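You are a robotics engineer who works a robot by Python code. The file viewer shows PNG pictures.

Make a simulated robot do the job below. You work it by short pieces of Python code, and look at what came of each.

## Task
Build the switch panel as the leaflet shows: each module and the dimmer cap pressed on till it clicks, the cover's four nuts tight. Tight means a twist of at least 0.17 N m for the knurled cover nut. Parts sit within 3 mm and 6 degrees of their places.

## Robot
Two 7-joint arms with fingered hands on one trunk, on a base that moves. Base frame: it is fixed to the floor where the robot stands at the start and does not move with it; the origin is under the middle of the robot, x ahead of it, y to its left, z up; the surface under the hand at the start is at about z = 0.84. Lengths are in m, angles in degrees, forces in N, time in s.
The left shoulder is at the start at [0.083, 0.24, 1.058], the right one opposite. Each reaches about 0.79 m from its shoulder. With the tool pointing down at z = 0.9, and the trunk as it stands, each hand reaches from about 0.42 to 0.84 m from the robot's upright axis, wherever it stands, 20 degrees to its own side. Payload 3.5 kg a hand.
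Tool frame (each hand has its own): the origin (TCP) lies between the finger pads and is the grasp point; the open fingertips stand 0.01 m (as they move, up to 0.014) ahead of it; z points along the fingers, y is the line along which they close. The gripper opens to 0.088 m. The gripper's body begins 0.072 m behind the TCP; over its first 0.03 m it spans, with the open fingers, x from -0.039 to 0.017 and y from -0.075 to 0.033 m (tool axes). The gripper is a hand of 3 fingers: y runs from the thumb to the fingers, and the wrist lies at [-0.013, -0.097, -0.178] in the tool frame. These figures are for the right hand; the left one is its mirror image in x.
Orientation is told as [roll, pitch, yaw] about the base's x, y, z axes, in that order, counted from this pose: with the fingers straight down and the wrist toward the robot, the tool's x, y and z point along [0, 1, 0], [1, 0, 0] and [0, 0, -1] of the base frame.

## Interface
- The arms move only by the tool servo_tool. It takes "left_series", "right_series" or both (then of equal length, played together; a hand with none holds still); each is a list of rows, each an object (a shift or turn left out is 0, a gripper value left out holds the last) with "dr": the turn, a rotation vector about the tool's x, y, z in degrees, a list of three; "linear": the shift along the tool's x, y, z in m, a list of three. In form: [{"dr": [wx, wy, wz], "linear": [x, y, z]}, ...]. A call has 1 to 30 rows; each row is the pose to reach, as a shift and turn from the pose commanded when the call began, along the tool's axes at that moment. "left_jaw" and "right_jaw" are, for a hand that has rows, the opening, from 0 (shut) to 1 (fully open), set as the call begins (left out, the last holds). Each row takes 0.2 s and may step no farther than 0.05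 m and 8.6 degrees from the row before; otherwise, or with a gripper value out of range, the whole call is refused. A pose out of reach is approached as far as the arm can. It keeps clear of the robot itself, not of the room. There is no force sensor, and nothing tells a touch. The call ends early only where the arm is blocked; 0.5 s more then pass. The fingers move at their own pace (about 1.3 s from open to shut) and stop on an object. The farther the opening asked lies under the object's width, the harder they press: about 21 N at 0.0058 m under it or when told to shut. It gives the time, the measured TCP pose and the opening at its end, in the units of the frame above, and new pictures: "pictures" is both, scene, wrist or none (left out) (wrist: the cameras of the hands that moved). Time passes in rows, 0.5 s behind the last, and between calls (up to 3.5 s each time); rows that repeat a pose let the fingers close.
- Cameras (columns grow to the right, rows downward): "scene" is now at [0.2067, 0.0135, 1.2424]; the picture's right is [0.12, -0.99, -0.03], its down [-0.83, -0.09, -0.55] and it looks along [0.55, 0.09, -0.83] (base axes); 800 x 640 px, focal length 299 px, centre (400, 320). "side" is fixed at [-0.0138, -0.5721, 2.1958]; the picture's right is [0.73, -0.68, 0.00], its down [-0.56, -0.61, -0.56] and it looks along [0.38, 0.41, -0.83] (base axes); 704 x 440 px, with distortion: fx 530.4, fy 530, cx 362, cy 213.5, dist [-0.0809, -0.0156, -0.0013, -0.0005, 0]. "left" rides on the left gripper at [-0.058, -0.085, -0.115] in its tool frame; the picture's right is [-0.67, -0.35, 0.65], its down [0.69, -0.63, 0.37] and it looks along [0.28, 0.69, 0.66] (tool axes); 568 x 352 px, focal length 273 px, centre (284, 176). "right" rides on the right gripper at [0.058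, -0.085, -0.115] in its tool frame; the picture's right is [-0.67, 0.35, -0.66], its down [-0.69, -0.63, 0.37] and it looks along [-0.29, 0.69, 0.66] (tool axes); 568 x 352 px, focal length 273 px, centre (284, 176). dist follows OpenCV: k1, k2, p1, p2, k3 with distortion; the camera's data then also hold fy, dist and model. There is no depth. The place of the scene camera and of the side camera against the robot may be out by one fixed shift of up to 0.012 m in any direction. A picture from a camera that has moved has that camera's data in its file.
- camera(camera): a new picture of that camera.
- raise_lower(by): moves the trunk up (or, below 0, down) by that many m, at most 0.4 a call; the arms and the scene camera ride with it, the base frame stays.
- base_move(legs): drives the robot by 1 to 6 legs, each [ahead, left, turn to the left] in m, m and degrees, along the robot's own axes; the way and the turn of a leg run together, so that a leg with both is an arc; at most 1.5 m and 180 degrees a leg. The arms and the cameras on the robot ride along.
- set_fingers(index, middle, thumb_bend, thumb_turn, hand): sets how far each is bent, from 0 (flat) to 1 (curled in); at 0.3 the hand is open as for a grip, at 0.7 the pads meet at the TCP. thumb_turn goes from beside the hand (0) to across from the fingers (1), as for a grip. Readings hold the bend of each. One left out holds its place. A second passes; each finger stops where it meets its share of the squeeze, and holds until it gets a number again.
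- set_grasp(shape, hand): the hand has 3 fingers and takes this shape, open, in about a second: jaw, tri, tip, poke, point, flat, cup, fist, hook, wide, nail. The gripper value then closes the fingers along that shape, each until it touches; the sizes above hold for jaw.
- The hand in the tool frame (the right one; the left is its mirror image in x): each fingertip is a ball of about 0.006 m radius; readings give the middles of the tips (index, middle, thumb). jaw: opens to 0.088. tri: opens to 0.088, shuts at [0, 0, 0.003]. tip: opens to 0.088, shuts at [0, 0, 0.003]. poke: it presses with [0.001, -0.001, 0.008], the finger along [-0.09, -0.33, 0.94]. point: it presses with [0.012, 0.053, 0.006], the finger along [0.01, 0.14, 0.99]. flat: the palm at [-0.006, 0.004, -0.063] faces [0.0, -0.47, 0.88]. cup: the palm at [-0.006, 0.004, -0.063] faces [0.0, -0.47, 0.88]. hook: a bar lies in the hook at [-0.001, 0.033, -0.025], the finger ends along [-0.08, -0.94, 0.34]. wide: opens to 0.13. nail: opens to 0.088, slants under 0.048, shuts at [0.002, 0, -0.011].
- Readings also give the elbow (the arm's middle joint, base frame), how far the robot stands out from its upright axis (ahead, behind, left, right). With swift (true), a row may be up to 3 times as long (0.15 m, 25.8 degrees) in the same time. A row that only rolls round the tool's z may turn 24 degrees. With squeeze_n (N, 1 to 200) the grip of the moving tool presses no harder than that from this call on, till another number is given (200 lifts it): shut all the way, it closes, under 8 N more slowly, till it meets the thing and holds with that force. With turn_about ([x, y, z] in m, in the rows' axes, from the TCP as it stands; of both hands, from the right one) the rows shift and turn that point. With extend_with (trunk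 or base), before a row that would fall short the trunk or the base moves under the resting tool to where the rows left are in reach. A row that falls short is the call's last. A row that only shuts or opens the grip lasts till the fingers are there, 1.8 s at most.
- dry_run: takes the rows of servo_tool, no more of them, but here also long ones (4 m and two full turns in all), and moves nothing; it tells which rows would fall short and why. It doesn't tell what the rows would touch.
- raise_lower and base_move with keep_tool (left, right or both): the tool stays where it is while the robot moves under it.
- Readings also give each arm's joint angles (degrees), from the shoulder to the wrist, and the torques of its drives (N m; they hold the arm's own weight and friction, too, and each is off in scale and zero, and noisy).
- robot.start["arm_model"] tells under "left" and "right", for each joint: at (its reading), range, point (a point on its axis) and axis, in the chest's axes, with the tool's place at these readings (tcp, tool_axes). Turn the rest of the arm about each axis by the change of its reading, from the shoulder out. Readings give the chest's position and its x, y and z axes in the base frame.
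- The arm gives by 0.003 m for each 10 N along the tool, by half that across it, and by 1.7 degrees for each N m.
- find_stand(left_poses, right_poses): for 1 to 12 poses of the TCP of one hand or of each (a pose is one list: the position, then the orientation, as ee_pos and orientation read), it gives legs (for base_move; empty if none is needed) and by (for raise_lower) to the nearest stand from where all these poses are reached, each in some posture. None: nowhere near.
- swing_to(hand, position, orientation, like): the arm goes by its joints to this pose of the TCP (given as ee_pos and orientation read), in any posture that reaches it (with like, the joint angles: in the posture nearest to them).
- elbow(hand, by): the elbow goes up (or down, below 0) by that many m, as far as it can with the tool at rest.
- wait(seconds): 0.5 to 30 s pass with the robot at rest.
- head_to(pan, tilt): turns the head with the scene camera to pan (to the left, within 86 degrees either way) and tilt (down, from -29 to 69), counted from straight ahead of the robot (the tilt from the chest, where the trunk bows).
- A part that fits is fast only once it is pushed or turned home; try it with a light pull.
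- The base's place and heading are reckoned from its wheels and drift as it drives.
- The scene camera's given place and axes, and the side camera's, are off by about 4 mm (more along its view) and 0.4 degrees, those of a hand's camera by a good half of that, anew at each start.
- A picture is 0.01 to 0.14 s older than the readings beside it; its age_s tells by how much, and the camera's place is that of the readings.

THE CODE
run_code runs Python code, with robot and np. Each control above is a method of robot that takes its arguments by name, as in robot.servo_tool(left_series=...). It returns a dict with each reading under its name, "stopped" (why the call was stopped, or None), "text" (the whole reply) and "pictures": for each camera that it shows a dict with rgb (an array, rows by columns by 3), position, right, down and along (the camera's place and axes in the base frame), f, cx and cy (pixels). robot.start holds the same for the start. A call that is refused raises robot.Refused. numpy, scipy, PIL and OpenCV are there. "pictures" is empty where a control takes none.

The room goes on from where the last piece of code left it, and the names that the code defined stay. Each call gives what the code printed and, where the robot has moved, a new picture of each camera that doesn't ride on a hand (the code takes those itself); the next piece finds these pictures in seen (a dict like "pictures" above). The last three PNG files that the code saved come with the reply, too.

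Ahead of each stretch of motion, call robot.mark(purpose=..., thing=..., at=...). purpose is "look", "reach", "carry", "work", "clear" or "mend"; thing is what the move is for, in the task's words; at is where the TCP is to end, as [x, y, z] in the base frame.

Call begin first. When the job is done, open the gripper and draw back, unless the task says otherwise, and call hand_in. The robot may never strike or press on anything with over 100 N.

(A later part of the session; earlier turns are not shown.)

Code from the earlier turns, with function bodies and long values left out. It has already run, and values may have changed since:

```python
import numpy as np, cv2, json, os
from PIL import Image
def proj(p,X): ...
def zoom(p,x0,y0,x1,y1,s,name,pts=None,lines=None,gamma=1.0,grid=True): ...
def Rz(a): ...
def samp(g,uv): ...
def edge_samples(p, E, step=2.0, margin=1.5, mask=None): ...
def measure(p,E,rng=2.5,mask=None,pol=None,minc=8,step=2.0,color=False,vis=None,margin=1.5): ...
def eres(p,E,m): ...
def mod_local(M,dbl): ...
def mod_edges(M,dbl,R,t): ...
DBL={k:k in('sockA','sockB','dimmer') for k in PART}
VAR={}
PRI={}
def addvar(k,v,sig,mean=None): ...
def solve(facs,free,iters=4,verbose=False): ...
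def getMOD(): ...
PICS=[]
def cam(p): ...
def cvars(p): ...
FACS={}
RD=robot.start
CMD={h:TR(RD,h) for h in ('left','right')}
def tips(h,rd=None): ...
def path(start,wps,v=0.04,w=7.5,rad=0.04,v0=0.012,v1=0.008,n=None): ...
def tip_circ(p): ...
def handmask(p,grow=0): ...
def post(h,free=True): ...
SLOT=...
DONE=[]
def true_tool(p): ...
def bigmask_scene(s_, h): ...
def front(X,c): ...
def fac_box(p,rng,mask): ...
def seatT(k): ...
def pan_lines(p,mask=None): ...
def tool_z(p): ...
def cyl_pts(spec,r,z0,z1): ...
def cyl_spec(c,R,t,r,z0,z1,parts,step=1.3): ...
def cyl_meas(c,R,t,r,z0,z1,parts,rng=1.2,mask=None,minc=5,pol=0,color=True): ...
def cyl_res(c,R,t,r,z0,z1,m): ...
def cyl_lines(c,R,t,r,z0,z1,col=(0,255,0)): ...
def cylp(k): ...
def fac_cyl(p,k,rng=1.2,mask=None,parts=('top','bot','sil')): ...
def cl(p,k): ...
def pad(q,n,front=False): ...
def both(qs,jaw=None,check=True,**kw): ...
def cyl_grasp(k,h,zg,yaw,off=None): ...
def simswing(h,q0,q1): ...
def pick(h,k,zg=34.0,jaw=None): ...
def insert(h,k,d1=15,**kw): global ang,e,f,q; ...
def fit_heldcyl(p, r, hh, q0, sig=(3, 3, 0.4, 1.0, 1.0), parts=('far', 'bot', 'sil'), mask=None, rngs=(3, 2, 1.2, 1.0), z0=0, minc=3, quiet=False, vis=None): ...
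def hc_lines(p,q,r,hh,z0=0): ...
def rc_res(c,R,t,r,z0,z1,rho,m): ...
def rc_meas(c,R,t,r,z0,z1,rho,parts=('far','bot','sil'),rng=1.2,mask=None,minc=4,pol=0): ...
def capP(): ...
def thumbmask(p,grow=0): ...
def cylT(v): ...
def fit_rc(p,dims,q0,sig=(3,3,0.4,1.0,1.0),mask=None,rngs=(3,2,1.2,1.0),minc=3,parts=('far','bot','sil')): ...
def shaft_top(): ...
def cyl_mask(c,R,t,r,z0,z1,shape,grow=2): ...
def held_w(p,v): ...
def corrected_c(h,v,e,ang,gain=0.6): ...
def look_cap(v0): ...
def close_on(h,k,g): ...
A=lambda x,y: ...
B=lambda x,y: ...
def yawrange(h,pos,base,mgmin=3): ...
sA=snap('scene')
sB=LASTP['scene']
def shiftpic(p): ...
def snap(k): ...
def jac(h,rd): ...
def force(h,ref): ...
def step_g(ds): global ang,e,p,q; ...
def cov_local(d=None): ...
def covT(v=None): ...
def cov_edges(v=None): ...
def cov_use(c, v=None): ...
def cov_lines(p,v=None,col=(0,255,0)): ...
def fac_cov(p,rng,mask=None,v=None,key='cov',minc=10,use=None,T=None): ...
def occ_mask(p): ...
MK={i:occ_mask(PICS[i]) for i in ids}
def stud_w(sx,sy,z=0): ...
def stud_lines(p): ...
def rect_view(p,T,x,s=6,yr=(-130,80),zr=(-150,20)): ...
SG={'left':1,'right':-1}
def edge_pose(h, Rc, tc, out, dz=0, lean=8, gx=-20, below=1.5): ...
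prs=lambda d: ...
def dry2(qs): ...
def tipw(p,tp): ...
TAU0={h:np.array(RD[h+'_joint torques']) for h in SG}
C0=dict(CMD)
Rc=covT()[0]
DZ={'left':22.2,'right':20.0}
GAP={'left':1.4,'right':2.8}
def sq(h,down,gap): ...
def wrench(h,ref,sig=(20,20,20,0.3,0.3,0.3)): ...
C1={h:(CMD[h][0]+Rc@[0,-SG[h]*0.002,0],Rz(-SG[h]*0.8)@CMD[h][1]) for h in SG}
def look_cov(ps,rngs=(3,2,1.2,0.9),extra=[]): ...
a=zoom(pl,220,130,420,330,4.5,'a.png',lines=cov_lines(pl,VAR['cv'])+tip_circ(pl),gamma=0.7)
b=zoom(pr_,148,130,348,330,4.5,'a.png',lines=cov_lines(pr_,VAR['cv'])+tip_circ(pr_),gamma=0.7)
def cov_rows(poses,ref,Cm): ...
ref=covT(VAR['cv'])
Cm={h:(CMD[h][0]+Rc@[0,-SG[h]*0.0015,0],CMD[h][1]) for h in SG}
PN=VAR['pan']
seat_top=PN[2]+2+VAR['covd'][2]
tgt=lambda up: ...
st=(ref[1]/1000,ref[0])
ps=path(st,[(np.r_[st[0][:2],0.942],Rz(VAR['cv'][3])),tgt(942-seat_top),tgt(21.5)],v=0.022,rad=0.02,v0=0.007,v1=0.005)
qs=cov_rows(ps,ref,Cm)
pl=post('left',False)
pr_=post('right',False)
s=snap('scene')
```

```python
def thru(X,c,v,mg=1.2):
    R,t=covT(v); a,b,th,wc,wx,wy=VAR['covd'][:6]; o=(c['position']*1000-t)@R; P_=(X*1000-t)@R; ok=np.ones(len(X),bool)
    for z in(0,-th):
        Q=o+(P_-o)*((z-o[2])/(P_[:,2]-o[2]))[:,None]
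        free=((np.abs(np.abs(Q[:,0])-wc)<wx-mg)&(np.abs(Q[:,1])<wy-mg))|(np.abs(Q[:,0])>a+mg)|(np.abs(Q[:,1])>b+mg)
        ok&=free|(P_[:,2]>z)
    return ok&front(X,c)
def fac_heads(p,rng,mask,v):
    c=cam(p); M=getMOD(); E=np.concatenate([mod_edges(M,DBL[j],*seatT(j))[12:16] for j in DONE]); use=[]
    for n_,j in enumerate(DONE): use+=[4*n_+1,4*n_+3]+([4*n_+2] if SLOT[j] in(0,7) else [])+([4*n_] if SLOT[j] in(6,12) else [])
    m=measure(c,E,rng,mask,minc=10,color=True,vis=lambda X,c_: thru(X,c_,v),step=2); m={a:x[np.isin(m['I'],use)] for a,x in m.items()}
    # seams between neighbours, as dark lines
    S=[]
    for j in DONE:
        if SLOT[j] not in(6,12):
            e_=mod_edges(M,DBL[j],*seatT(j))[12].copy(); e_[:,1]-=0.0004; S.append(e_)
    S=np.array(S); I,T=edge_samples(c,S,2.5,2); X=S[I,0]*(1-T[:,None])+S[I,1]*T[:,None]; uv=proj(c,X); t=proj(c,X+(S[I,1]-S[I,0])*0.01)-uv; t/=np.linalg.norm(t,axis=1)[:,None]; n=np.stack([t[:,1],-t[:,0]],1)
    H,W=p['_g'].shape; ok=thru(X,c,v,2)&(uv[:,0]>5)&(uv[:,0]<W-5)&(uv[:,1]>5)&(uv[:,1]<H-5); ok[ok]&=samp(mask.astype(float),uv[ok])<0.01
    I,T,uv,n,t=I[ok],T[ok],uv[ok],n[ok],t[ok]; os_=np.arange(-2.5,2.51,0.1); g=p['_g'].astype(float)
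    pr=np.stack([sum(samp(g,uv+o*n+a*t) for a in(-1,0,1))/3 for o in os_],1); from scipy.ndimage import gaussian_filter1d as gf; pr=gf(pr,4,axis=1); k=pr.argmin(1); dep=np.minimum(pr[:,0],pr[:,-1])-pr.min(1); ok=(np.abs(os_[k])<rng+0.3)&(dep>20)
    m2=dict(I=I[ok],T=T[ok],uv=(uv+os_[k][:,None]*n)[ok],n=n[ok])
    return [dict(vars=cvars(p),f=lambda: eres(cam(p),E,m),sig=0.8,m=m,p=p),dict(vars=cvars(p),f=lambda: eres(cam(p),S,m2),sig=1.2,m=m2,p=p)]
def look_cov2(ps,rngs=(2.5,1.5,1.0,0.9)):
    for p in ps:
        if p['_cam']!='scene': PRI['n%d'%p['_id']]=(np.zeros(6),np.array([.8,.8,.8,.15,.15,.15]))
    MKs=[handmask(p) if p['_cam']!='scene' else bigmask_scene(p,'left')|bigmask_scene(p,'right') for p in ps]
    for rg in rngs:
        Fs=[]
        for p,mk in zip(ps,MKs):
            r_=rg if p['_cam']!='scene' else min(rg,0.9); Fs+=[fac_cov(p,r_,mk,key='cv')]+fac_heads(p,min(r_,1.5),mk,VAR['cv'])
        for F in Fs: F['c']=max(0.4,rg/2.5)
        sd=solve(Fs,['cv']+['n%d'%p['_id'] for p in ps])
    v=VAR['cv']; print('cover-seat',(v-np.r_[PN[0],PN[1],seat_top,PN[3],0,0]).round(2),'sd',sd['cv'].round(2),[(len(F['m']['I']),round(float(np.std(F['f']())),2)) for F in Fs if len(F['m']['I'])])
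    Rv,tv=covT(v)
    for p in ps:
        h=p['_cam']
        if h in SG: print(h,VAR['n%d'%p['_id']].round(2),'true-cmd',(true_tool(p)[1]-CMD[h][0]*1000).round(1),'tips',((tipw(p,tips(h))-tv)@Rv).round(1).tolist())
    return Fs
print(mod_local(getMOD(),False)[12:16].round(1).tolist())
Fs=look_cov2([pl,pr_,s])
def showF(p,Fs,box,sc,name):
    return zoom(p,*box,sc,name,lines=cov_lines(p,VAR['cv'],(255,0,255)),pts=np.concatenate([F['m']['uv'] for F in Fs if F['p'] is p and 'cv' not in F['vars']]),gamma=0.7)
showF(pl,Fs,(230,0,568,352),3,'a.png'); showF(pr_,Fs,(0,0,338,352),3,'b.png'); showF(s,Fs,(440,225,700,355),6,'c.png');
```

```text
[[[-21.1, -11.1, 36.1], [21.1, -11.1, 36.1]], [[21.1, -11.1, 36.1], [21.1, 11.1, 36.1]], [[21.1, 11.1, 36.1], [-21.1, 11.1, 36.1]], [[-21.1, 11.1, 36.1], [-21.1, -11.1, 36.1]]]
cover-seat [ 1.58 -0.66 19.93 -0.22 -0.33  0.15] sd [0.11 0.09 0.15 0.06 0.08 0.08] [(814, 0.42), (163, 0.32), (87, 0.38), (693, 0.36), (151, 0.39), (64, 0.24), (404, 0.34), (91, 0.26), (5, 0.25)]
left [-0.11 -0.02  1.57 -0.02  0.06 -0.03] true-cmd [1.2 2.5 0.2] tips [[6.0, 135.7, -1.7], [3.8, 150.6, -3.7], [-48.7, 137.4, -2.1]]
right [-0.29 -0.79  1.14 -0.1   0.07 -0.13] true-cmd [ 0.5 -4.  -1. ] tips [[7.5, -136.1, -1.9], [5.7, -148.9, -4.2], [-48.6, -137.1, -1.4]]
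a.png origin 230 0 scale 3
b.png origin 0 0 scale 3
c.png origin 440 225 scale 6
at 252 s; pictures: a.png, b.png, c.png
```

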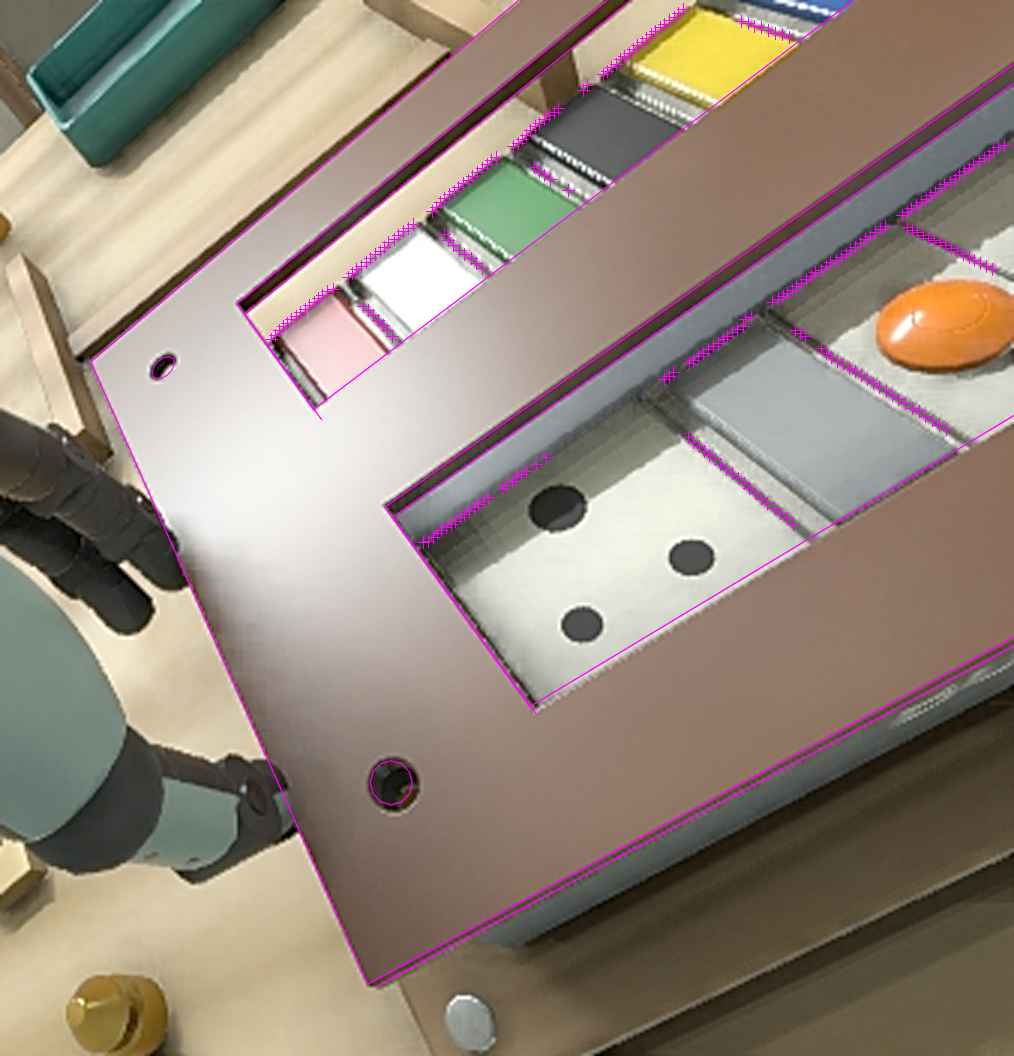

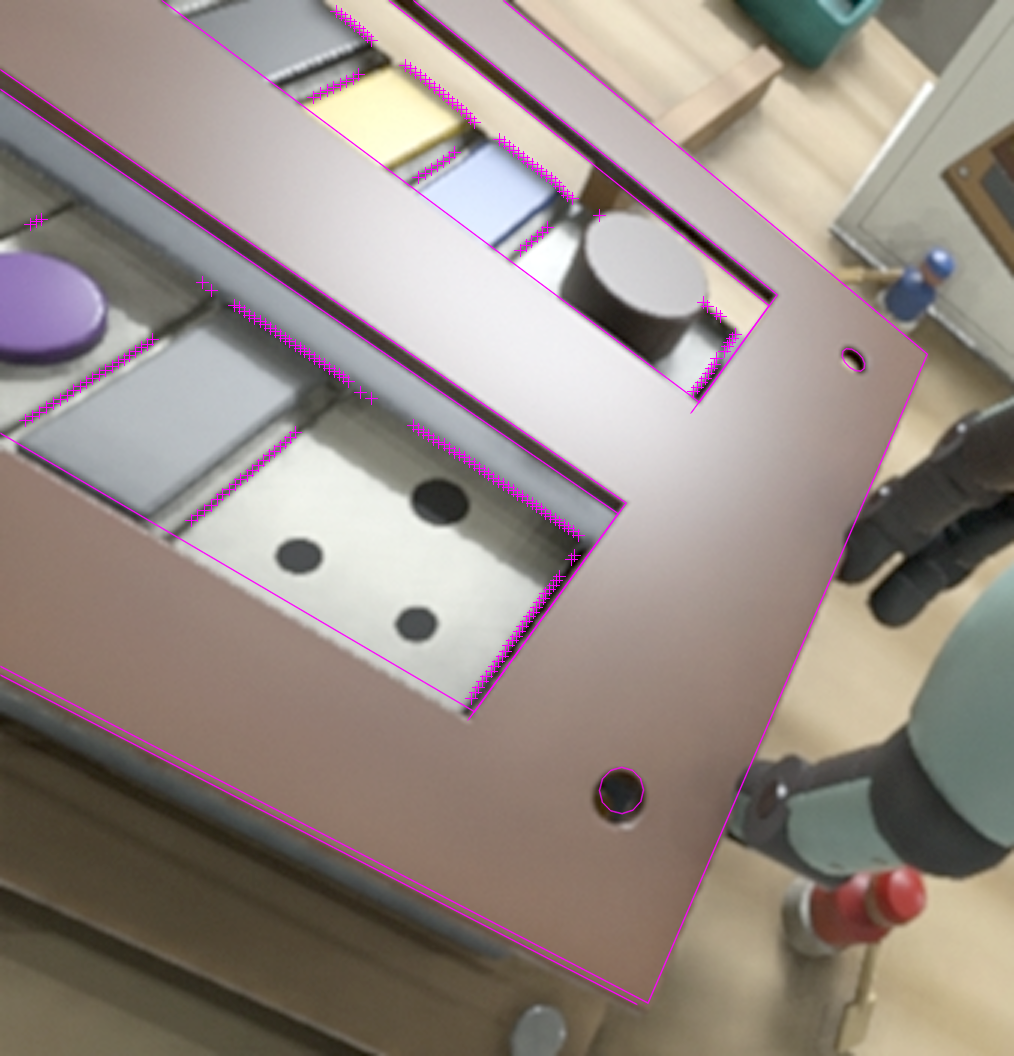

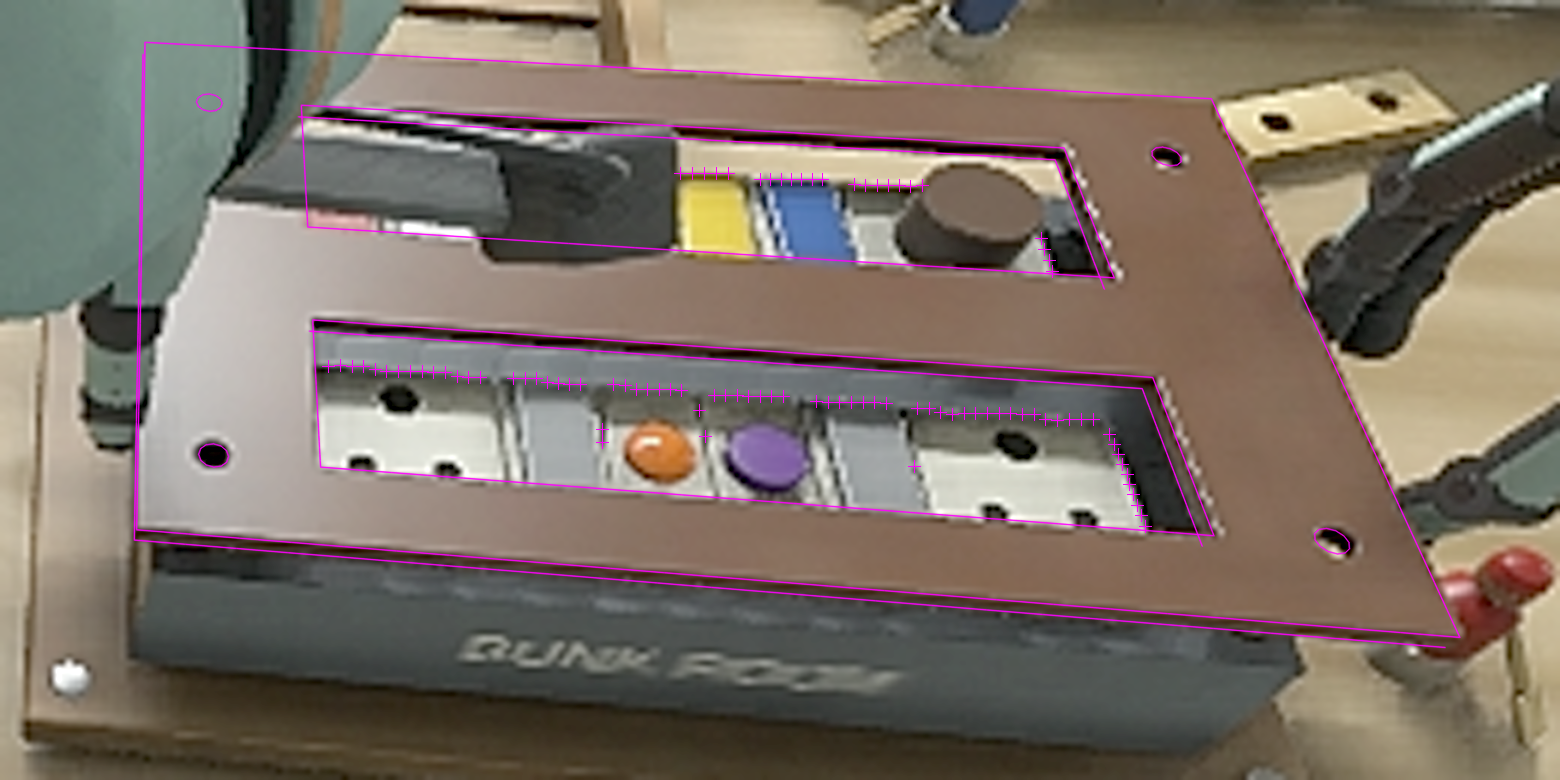

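```python
nmE=['R','far','L','near']
def edge_off(p,v,rng=4.5):
    c=cam(p); E=cov_edges(v)[:24]; m=measure(c,E,rng,handmask(p),minc=10,color=True,vis=front,step=3,margin=4); r=eres(c,E,m); out=[]
    for i in range(12):
        k=m['I']==i
        if k.sum()>4:
            x=r[k]; n=len(x); out.append('%s%s %s'%(['o','wn','wf'][i//4],nmE[i%4],[round(float(np.median(y)),1) for y in np.array_split(x,3)]))
    print(p['_id'],p['_cam'],'; '.join(out))
edge_off(pl,VAR['cv']); edge_off(pr_,VAR['cv'])
print([(p['_id'],p['_cam'],p['_rd']['t']) for p in PICS[-12:]])
a=zoom(pr_,120,200,260,345,6,'a.png',gamma=0.8); b=zoom(pl,330,200,470,345,6,'a.png',gamma=0.8); Image.fromarray(np.hstack([b,a])).save('a.png')
```

```text
154 left ofar [2.4, 3.3, 4.0]; oL [-0.2, 0.1, 0.2]; onear [1.6, 0.2, 0.4]; wnfar [0.8, 0.8, 1.0]; wnL [0.1, -1.6, -2.6]; wnnear [1.7, 1.7, 1.7]; wffar [0.4, 0.4, -4.4]; wfL [-0.2, -0.3, 0.2]; wfnear [0.5, 0.4, 0.7]
153 right oR [1.0, 0.9, 0.8]; ofar [0.4, 0.0, 1.8]; onear [2.3, 2.3, 2.2]; wnR [-3.6, -0.3, 0.5]; wnfar [0.1, 0.1, 0.3]; wnnear [2.7, 3.7, 3.5]; wfR [-0.1, -3.4, -0.2]; wffar [-4.4, -4.3, 0.1]; wfnear [0.7, 0.5, 0.2]
[(144, 'right', 242.1), (145, 'left', 242.1), (146, 'right', 245.4), (147, 'left', 245.4), (148, 'right', 246.8), (149, 'left', 246.8), (150, 'right', 248.2), (151, 'left', 248.2), (152, 'scene', 248.2), (153, 'right', 251.7), (154, 'left', 251.7), (155, 'scene', 251.7)]
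a.png origin 120 200 scale 6
a.png origin 330 200 scale 6
at 252 s; pictures: a.png
```

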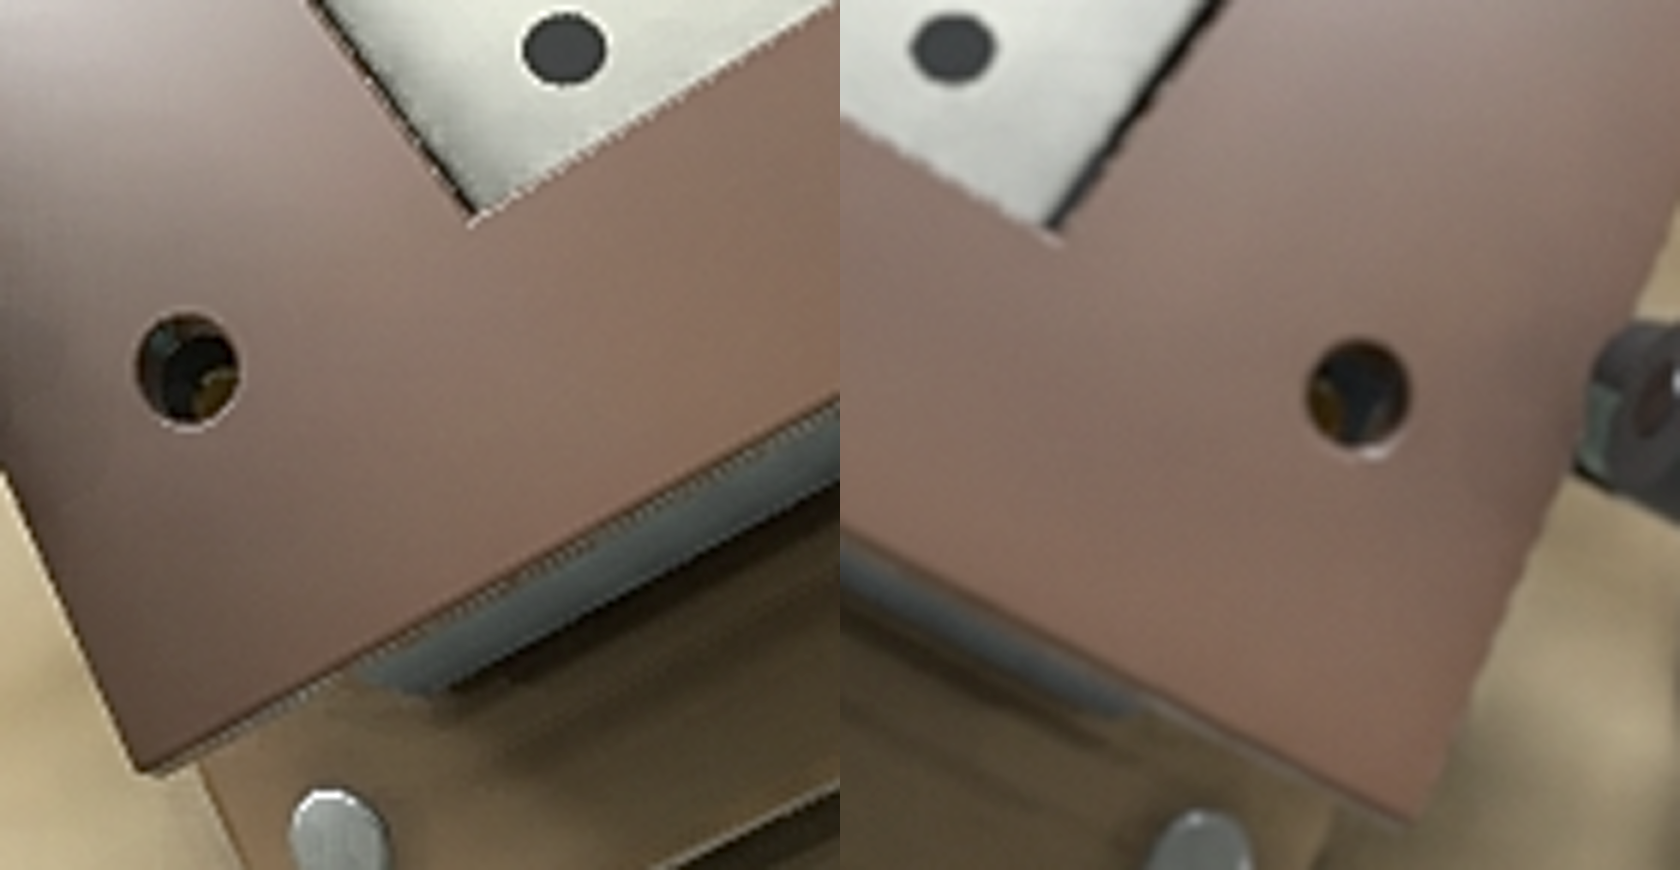

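```python
VAR['covd'][8]=4.0; PRI['covd']=(VAR['covd'].copy(),np.array([1,1,.3,1,1,1,1,1,.5]))
def fac_cov(p,rng,mask=None,v=None,key='cov',minc=10,use=None,T=None):
    c=cam(p); Ef=lambda: cov_edges(VAR[key]); E=Ef(); us=cov_use(c,VAR[key]); ms=[]
    def take(m,ids,off=0):
        ok=np.isin(m['I'],ids); m={a:x[ok] for a,x in m.items()}; m['I']=m['I']+off; ms.append(m)
    walls=[i-12 for i in us if i>=12]; plain=[i for i in range(12) if i not in walls]
    take(measure(c,E[:12],rng,mask,minc=minc,color=True,vis=front,step=3,margin=3),plain)
    # where a wall is seen: the top edge only, bright top to dark wall
    t=E[:12,1]-E[:12,0]; mid=E[:12].mean(1); low=E[12:24].mean(1); u0=proj(c,mid); tt=proj(c,mid+t*0.01)-u0; nn=np.stack([tt[:,1],-tt[:,0]],1); pol=-np.sign(((proj(c,low)-u0)*nn).sum(1))
    take(measure(c,E[:12],min(rng,2.0),mask,pol=pol*POLS,minc=minc,vis=front,step=3,margin=3),walls)
    if p['_cam']!='scene': take(measure(c,E[24:],min(rng,2.5),mask,pol=[POLS]*48,minc=15,vis=front,step=1.5,margin=0.2),list(range(48)),24)
    m={a:np.concatenate([x[a] for x in ms]) for a in ms[0]}
    F=dict(vars=cvars(p)+[key,'covd'],f=lambda: eres(cam(p),Ef(),m),sig=1.0,m=m,p=p); FACS[(p['_id'],key)]=F; return F
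for POLS in(1,-1):
    F=fac_cov(PICS[147],2,handmask(PICS[147])); print(POLS,[(int(((F['m']['I']>=a)&(F['m']['I']<b)).sum())) for a,b in[(3,4),(5,6),(9,10),(24,72)]],np.std(F['f']()).round(2))
E=cov_edges(); p=PICS[147]; c=cam(p)
for pl_ in(1,-1): print(pl_,len(measure(c,E[24:],2,handmask(p),pol=[pl_]*48,minc=15,step=1.5,margin=0.2)['I']))
```

```text
1 [119, 87, 67, 8] 0.76
-1 [112, 0, 0, 53] 0.38
1 8
-1 53
at 252 s; pictures: none, as the robot has not moved
```

```python
def fac_cov(p,rng,mask=None,v=None,key='cov',minc=10,use=None,T=None):
    c=cam(p); Ef=lambda: cov_edges(VAR[key]); E=Ef(); us=cov_use(c,VAR[key]); ms=[]
    def take(m,ids,off=0):
        ok=np.isin(m['I'],ids); m={a:x[ok] for a,x in m.items()}; m['I']=m['I']+off; ms.append(m)
    walls=[i-12 for i in us if i>=12]; plain=[i for i in range(12) if i not in walls]
    t=E[:12,1]-E[:12,0]; mid=E[:12].mean(1); low=E[12:24].mean(1); u0=proj(c,mid); tt=proj(c,mid+t*0.01)-u0; tt/=np.linalg.norm(tt,axis=1)[:,None]; nn=np.stack([tt[:,1],-tt[:,0]],1); wd=((proj(c,low)-u0)*nn).sum(1)
    take(measure(c,E[:12],rng,mask,minc=minc,color=True,vis=front,step=3,margin=3),[i for i in plain if i<4 or i%2==1 or rng<1.2])
    take(measure(c,E[:12],min(rng,2.0),mask,pol=-np.sign(wd),minc=minc,vis=front,step=3,margin=3),[i for i in walls if abs(wd[i])>(2.2 if p['_cam']!='scene' else 1.3)])
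    if p['_cam']!='scene': take(measure(c,E[24:],min(rng,3),mask,pol=[-1]*48,minc=15,vis=front,step=1.0,margin=0.2),list(range(48)),24)
    m={a:np.concatenate([x[a] for x in ms]) for a in ms[0]}
    F=dict(vars=cvars(p)+[key,'covd'],f=lambda: eres(cam(p),Ef(),m),sig=1.0,m=m,p=p); FACS[(p['_id'],key)]=F; return F
ids=[145,146,147,148,149]
for i in ids: PRI['n%d'%i]=(np.zeros(6),np.array([.8,.8,.8,.15,.15,.15]))
for rg in(2.5,1.5,1.0,0.9):
    Fs=[fac_cov(PICS[i],rg,handmask(PICS[i])) for i in ids]+[fac_cov(PICS[i],0.8,MK[i]) for i in (sA['_id'],sB['_id'],77,112)]
    for F in Fs: F['c']=max(0.4,rg/2.5)
    solve(Fs,['cov','covd']+['n%d'%i for i in ids])
print(VAR['cov'].round(2),VAR['covd'].round(2),[(F['p']['_id'],len(F['m']['I']),round(float(np.std(F['f']())),2)) for F in Fs])
seat_top=PN[2]+2+VAR['covd'][2]
Fs=look_cov2([pl,pr_,s],rngs=(4,3,2,1.5,1.0,0.9))
edge_off(pl,VAR['cv'],2); edge_off(pr_,VAR['cv'],2)
a=zoom(pl,300,130,500,345,4.2,'a.png',gamma=0.7,lines=cov_lines(pl,VAR['cv'],(255,0,255))+stud_lines(pl)); b=zoom(pr_,68,130,268,345,4.2,'a.png',gamma=0.7,lines=cov_lines(pr_,VAR['cv'],(255,0,255))+stud_lines(pr_)); Image.fromarray(np.hstack([a,b])).save('a.png')
```

```text
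[755.81  47.88 864.72  -1.67] [ 79.96 133.03   3.95  37.08  22.33  92.6   58.12 116.     3.97] [(145, 514, 0.2), (146, 614, 0.32), (147, 671, 0.24), (148, 595, 0.2), (149, 664, 0.21), (118, 198, 0.24), (119, 248, 0.23), (77, 263, 0.39), (112, 271, 0.27)]
cover-seat [ 0.53 -0.8  21.12 -0.27 -0.2   0.37] sd [0.11 0.09 0.15 0.05 0.08 0.07] [(664, 0.19), (165, 0.28), (93, 0.32), (639, 0.29), (153, 0.41), (76, 0.25), (283, 0.22), (90, 0.21), (12, 0.3)]
left [-0.59  0.01  0.96 -0.08  0.07  0.02] true-cmd [0.8 2.9 0.8] tips [[6.5, 136.2, -2.6], [4.4, 151.0, -4.6], [-48.2, 137.8, -3.1]]
right [-0.05 -0.84  1.19 -0.13  0.04 -0.12] true-cmd [ 0.5 -4.2 -0.9] tips [[8.8, -136.1, -2.7], [7.0, -148.9, -5.0], [-47.4, -137.2, -2.4]]
154 left ofar [0.1, 0.1, 0.1]; oL [-0.2, -0.1, -0.2]; onear [1.5, -0.0, 0.1]; wnfar [0.1, 0.1, 0.2]; wnL [0.8, 0.6, -1.7]; wnnear [0.1, 0.1, 0.0]; wffar [-0.1, -0.1, -0.1]; wfL [0.9, 1.0, 0.9]; wfnear [0.1, -0.1, 0.1]
153 right oR [-0.2, -0.0, 0.1]; ofar [0.4, 0.3, 1.8]; onear [-0.1, 0.0, -0.0]; wnR [-0.6, -0.3, 0.4]; wnfar [-0.0, -0.0, 0.0]; wnnear [-0.5, 0.6, 0.4]; wfR [-0.1, 0.2, -0.3]; wffar [-0.3, -0.3, -0.3]; wfnear [-0.1, -0.2, -0.7]
a.png origin 300 130 scale 4.2
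a.png origin 68 130 scale 4.2
at 252 s; pictures: a.png
```

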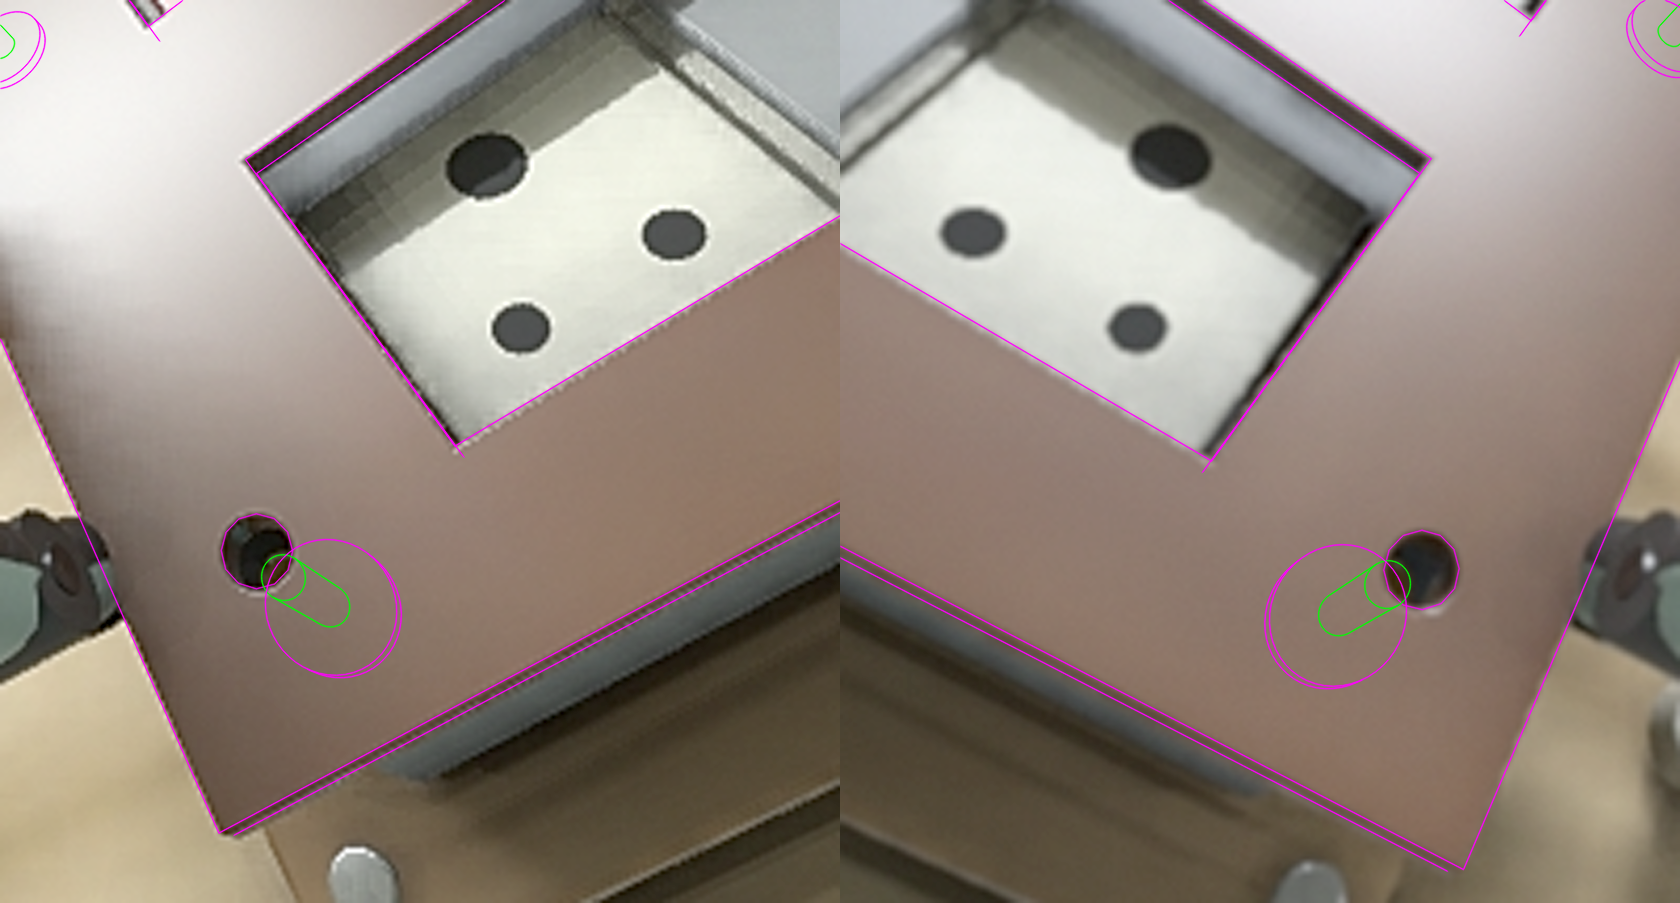

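```python
ref=covT(VAR['cv']); Cm=dict(CMD)
robot.mark(purpose='carry',thing='cover',at=list(cov_rows([tgt(0)],ref,Cm)['right'][0][0]))
both(cov_rows([tgt(u) for u in(19.5,17,13.5,10.5,8)],ref,Cm))
pl=post('left',False); pr_=post('right',False); s=snap('scene')
addvar('cv',np.r_[tgt(8)[0]*1000,PN[3],0,0],[4,4,4,1,1.5,1.5]); Fs=look_cov2([pl,pr_,s],rngs=(3,2,1.5,1.0,0.9))
a=zoom(pl,240,60,500,345,3.3,'a.png',gamma=0.7,lines=cov_lines(pl,VAR['cv'],(255,0,255))); b=zoom(pr_,68,60,328,345,3.3,'a.png',gamma=0.7,lines=cov_lines(pr_,VAR['cv'],(255,0,255))); Image.fromarray(np.hstack([a,b])).save('a.png')
```

```text
t253.2 left [531.3 119.6 905.5] [-7.8  0.3  4.4] err [0.5 2.7 1. ] [ 0.1 -0.3  0.1] w 42.5 q [  96   38  -68  118   91 -117  143]
t253.2 right [ 533.6 -159.7  905.5] [ 7.6  0.8 -4.4] err [ 1.  -4.1 -0.7] [-0.4  0.2 -0.8] w 42.3 q [ 59  98 -43 130  86 -68  86]
cover-seat [0.17 0.16 7.84 0.1  0.15 0.2 ] sd [0.1  0.09 0.14 0.05 0.07 0.07] [(654, 0.23), (177, 0.33), (140, 0.35), (619, 0.23), (180, 0.23), (135, 0.26), (275, 0.24), (95, 0.2), (19, 0.15)]
left [-0.34 -0.83  0.75 -0.2   0.16  0.05] true-cmd [0.7 3.3 1.1] tips [[6.2, 137.8, -3.9], [4.4, 151.4, -4.6], [-48.1, 138.1, -3.2]]
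right [ 0.23 -0.06  0.23 -0.24 -0.07  0.01] true-cmd [ 0.8 -4.5 -1.3] tips [[8.6, -136.7, -2.9], [6.7, -149.5, -5.1], [-48.4, -136.3, -2.9]]
a.png origin 240 60 scale 3.3
a.png origin 68 60 scale 3.3
at 253 s; pictures: scene, side, a.png
```

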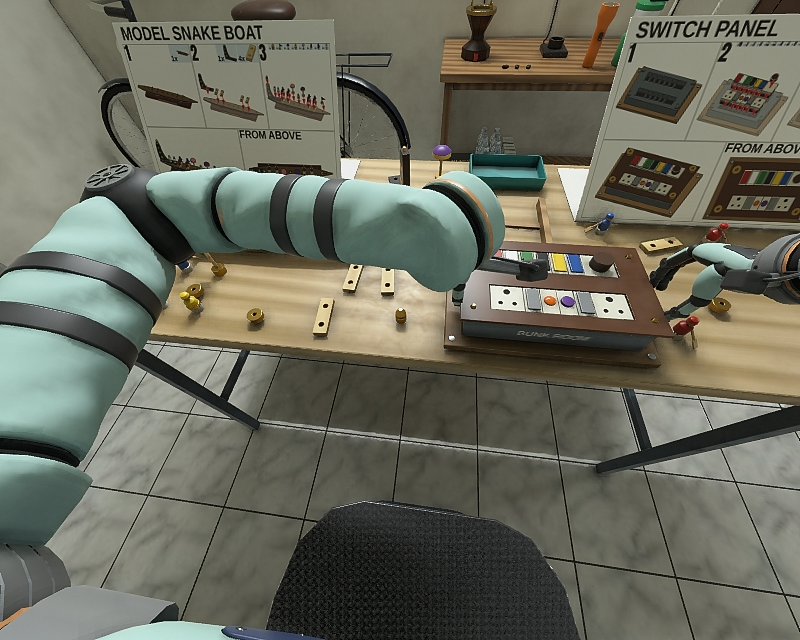

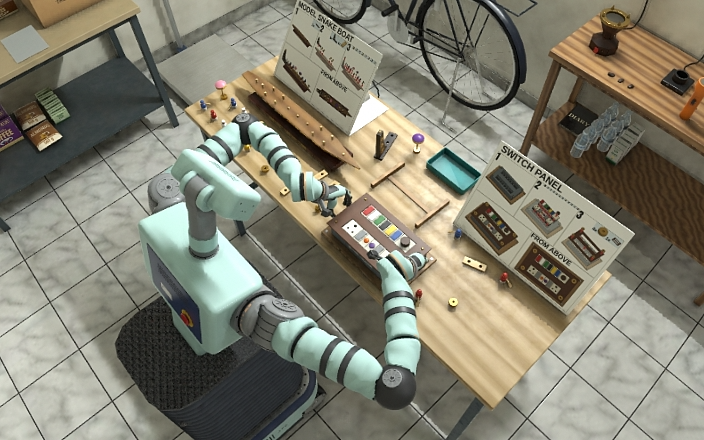

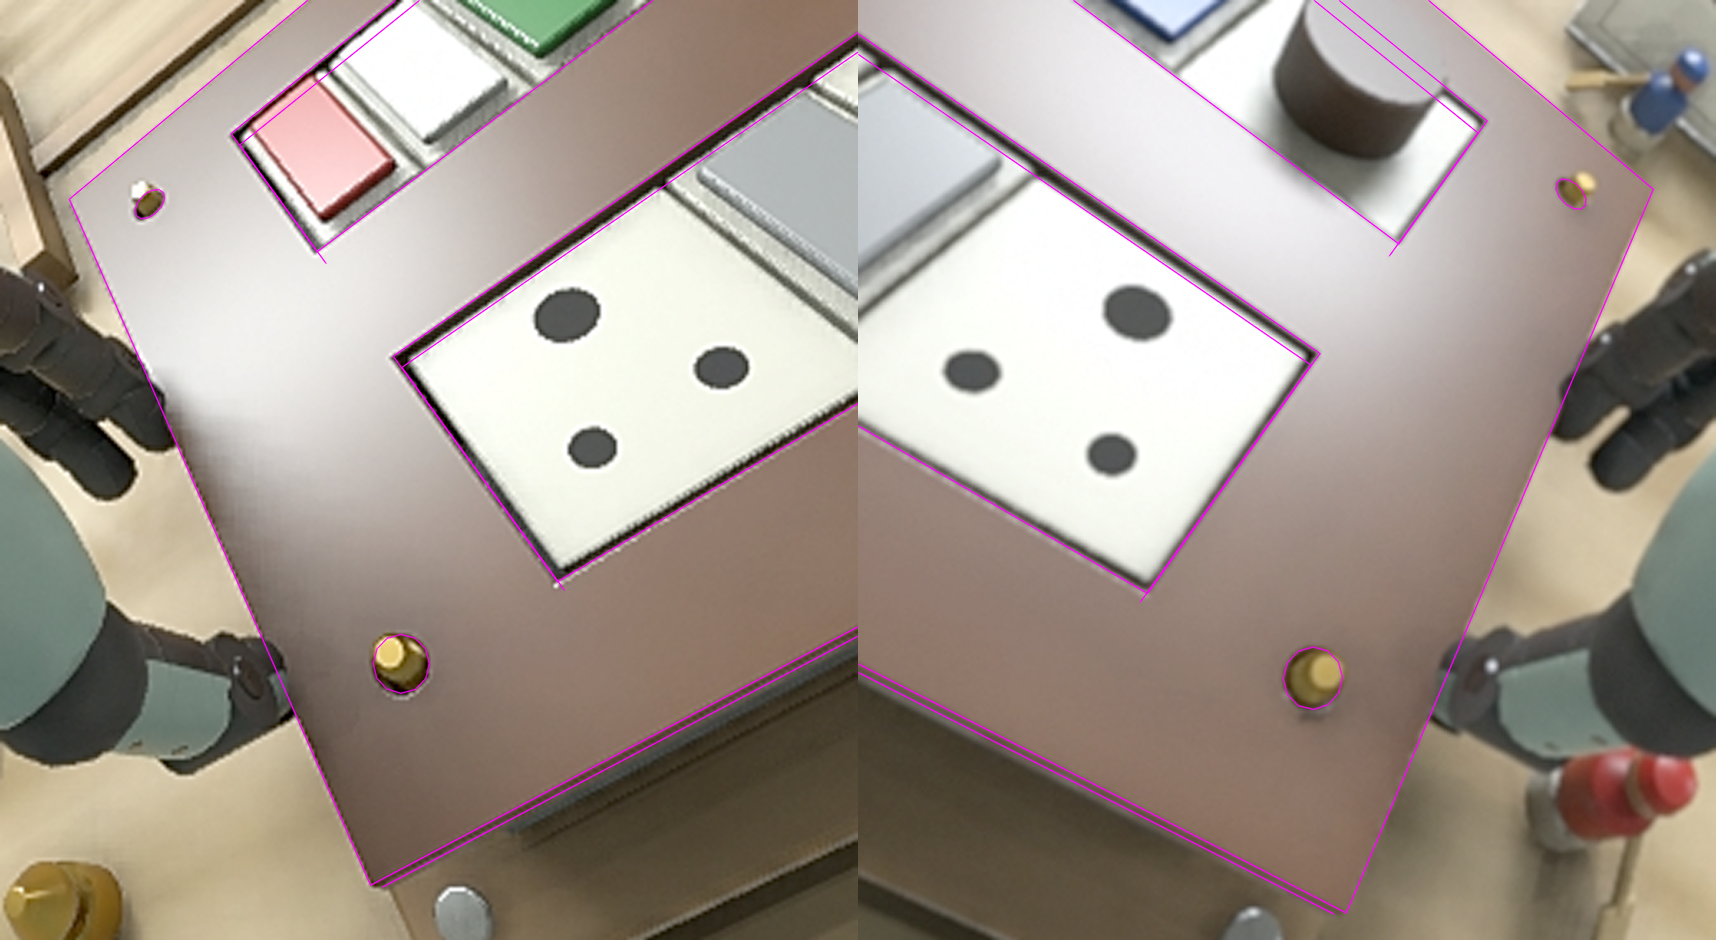

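```python
ref=covT(VAR['cv']); Cm=dict(CMD); TAU1={h:np.array(RD[h+'_joint torques']) for h in SG}
both(cov_rows([tgt(u) for u in(5,1.5,-1.2)],ref,Cm))
pl=post('left',False); pr_=post('right',False); s=snap('scene')
print([wrench(h,TAU1[h]).round(1) for h in SG])
def thru(X,c,v,mg=1.2):
    R,t=covT(v); a,b,th,wc,wx,wy=VAR['covd'][:6]; o=(c['position']*1000-t)@R; P_=(X*1000-t)@R; ok=np.ones(len(X),bool)
    for z in(0,-th):
        Q=o+(P_-o)*((z-o[2])/(P_[:,2]-o[2]))[:,None]
        free=((np.abs(np.abs(Q[:,0])-wc)<wx-mg)&(np.abs(Q[:,1])<wy-mg))|(np.abs(Q[:,0])>a+mg)|(np.abs(Q[:,1])>b+mg)
        ok&=free|(P_[:,2]>z)
    return ok&front(X,c)
_fc=fac_cov
def fac_cov_seated(p,rng,mask=None,key='cv',**k):
    F=_fc(p,rng,mask,key=key); m=F['m']; ok=(m['I']<4)
    for a in m: m[a]=m[a][ok]
    return F
fac_cov=fac_cov_seated
addvar('cv',np.r_[tgt(0)[0]*1000,PN[3],0,0],[4,4,4,1,1.5,1.5]); Fs=look_cov2([pl,pr_,s],rngs=(2,1.5,1.0,0.9))
a=zoom(pl,240,60,500,345,3.3,'a.png',gamma=0.7,lines=cov_lines(pl,VAR['cv'],(255,0,255))); b=zoom(pr_,68,60,328,345,3.3,'a.png',gamma=0.7,lines=cov_lines(pr_,VAR['cv'],(255,0,255))); Image.fromarray(np.hstack([a,b])).save('a.png')
```

```text
t254.3 left [530.5 120.2 897.4] [-7.9  0.5  4.5] err [-0.3  3.4  2.4] [0.1 0.1 0.3] w 42.3 q [  94   38  -68  118   90 -117  143]
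t254.3 right [ 533.1 -159.5  897. ] [ 7.8  0.3 -4.2] err [ 1.  -3.8 -0.4] [-0.1 -0.1 -0.5] w 42.2 q [ 57  98 -44 131  84 -67  87]
[array([ 1.6,  2.6, -4.6, -0.2,  0.2, -0.2]), array([-0. ,  0.2, -4. , -0.3,  0.1, -0.2])]
cover-seat [-0.88  0.39  1.94 -0.29 -0.2  -0.14] sd [0.09 0.13 0.2  0.04 0.09 0.12] [(273, 0.3), (386, 0.27), (136, 0.18), (224, 0.21), (377, 0.33), (124, 0.25), (125, 0.24), (201, 0.23), (21, 0.14)]
left [-0.38 -0.27 -0.53 -0.08  0.18  0.05] true-cmd [-0.3  3.5  3.3] tips [[5.3, 137.6, -4.4], [3.4, 151.3, -5.1], [-48.3, 137.7, -3.8]]
right [-0.75 -0.06 -0.72 -0.15  0.26  0.06] true-cmd [ 0.8 -4.2  0.2] tips [[9.1, -136.6, -6.6], [8.5, -149.5, -7.0], [-46.8, -136.8, -5.2]]
a.png origin 240 60 scale 3.3
a.png origin 68 60 scale 3.3
at 254 s; pictures: scene, side, a.png
```

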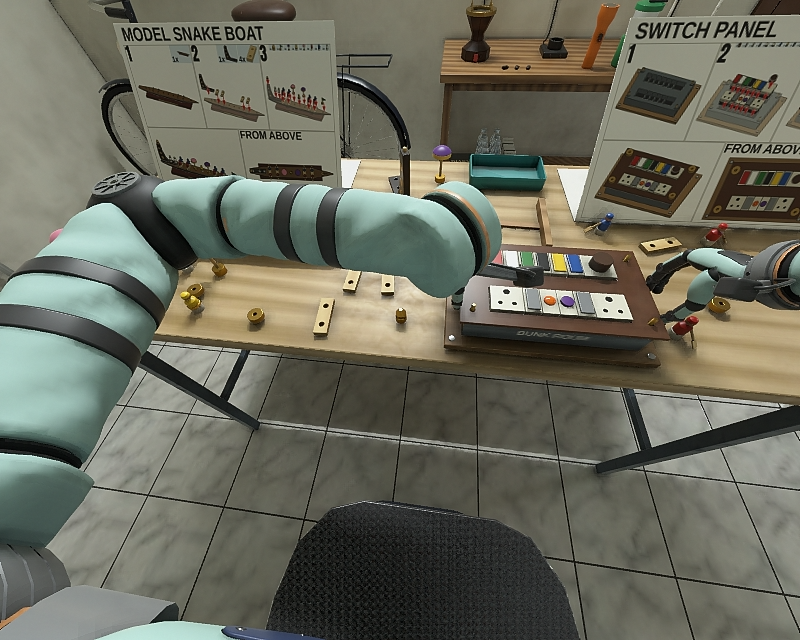

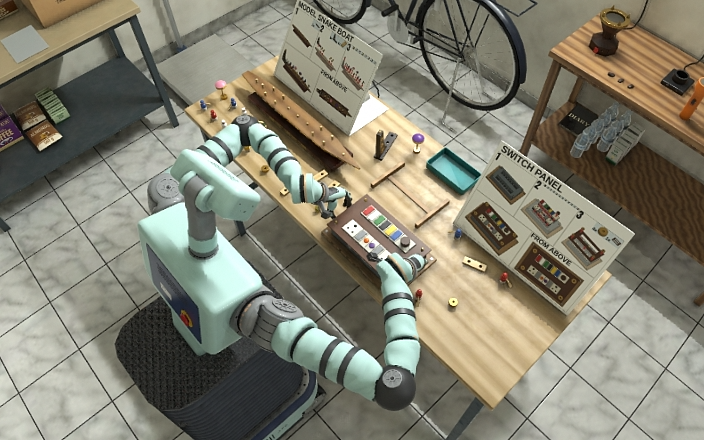

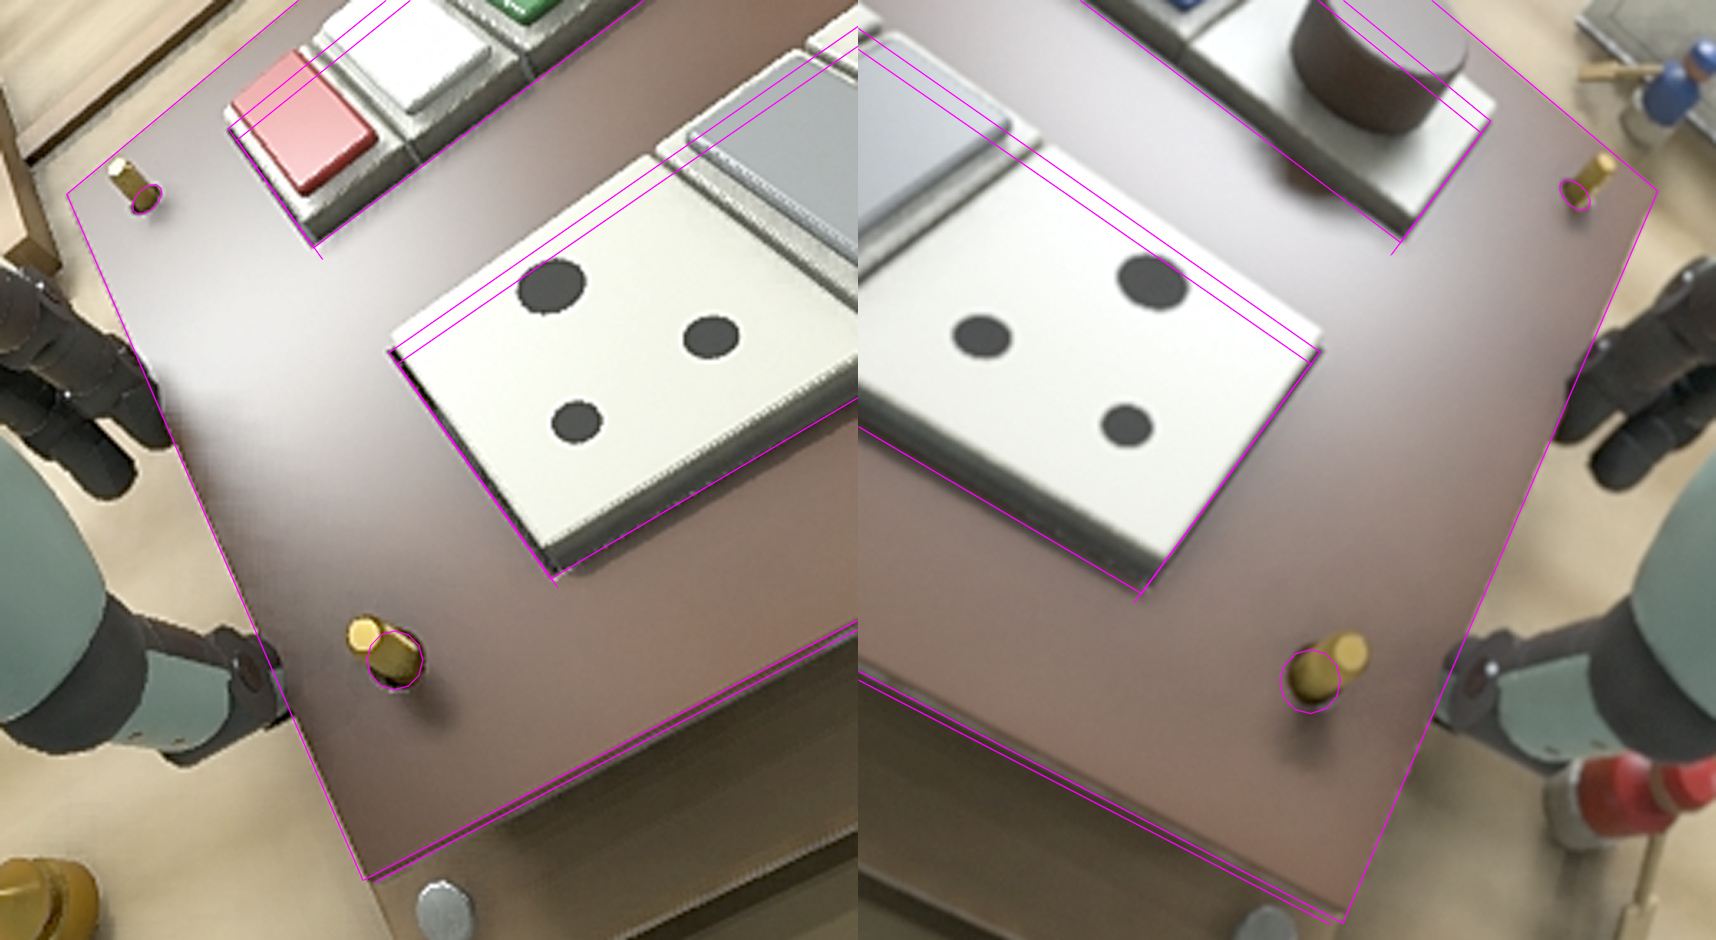

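```python
fac_cov=_fc
NUT0={'nutR':(577.8,-292.8),'nut1':(483.6,434.2),'nut2':(524.5,564.4),'nut3':(530.5,652.4)}
for k,v in NUT0.items():
    if k in VAR: print(k,'was',VAR[k])
    addvar(k,v,[4,4])
addvar('nutd',[12,4,13,7,3],[1,2,2,2,1])   # disc radius, disc bottom, top, collar radius, bore radius
def nut_lines(p,t,R=np.eye(3),c=None):
    r,z0,z1,rc,rb=VAR['nutd']; c=c or cam(p); return cyl_lines(c,R,t,r,z0,z1)+cyl_lines(c,R,t,rc,0,z0,(255,0,255))[1:]+cyl_lines(c,R,t,rb,z1,z1,(0,200,255))[:1]
def nut_t(k): return np.r_[VAR[k],VAR['zt'][0]]
VIS={}
for k in NUT0:
    L=[]
    for p in PICS:
        if p['_cam'] in SG:
            c=cam(p); X=(nut_t(k)+[0,0,8])[None]/1000
            if not front(X,c)[0]: continue
            u=proj(c,X)[0]
            if 22<u[0]<546 and 22<u[1]<330 and handmask(p)[int(u[1])-8:int(u[1])+8,int(u[0])-8:int(u[0])+8].max()==0:
                d=X[0]-c['position']; L.append((p['_id'],round(np.linalg.norm(d)*1000),round(np.degrees(np.arcsin(-d[2]/np.linalg.norm(d))))))
    VIS[k]=L; print(k,L)
```

```text
nutR was [ 577.3074 -293.8243]
nut1 was [482.8307 433.9665]
nut2 was [522.7265 562.0047]
nut3 was [529.4517 654.7179]
nutR [(2, 569, 39), (15, 358, 33), (17, 347, 29), (19, 345, 28), (21, 345, 28), (22, 243, 45), (24, 221, 39), (25, 222, 39), (37, 190, 65), (38, 161, 60), (39, 161, 59), (44, 264, 41), (45, 245, 35), (46, 244, 35), (58, 220, 51), (59, 195, 45), (60, 195, 45), (74, 189, 66), (75, 159, 61), (76, 158, 61), (102, 263, 62), (143, 275, 57)]
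nut1 [(3, 437, 61), (88, 347, 59), (117, 258, 52)]
nut2 [(109, 330, 33), (110, 313, 27), (111, 313, 27), (117, 233, 61), (120, 260, 52), (121, 217, 42), (122, 217, 41)]
nut3 [(120, 224, 65), (121, 172, 57), (122, 172, 57)]
at 254 s; pictures: none, as the robot has not moved
```

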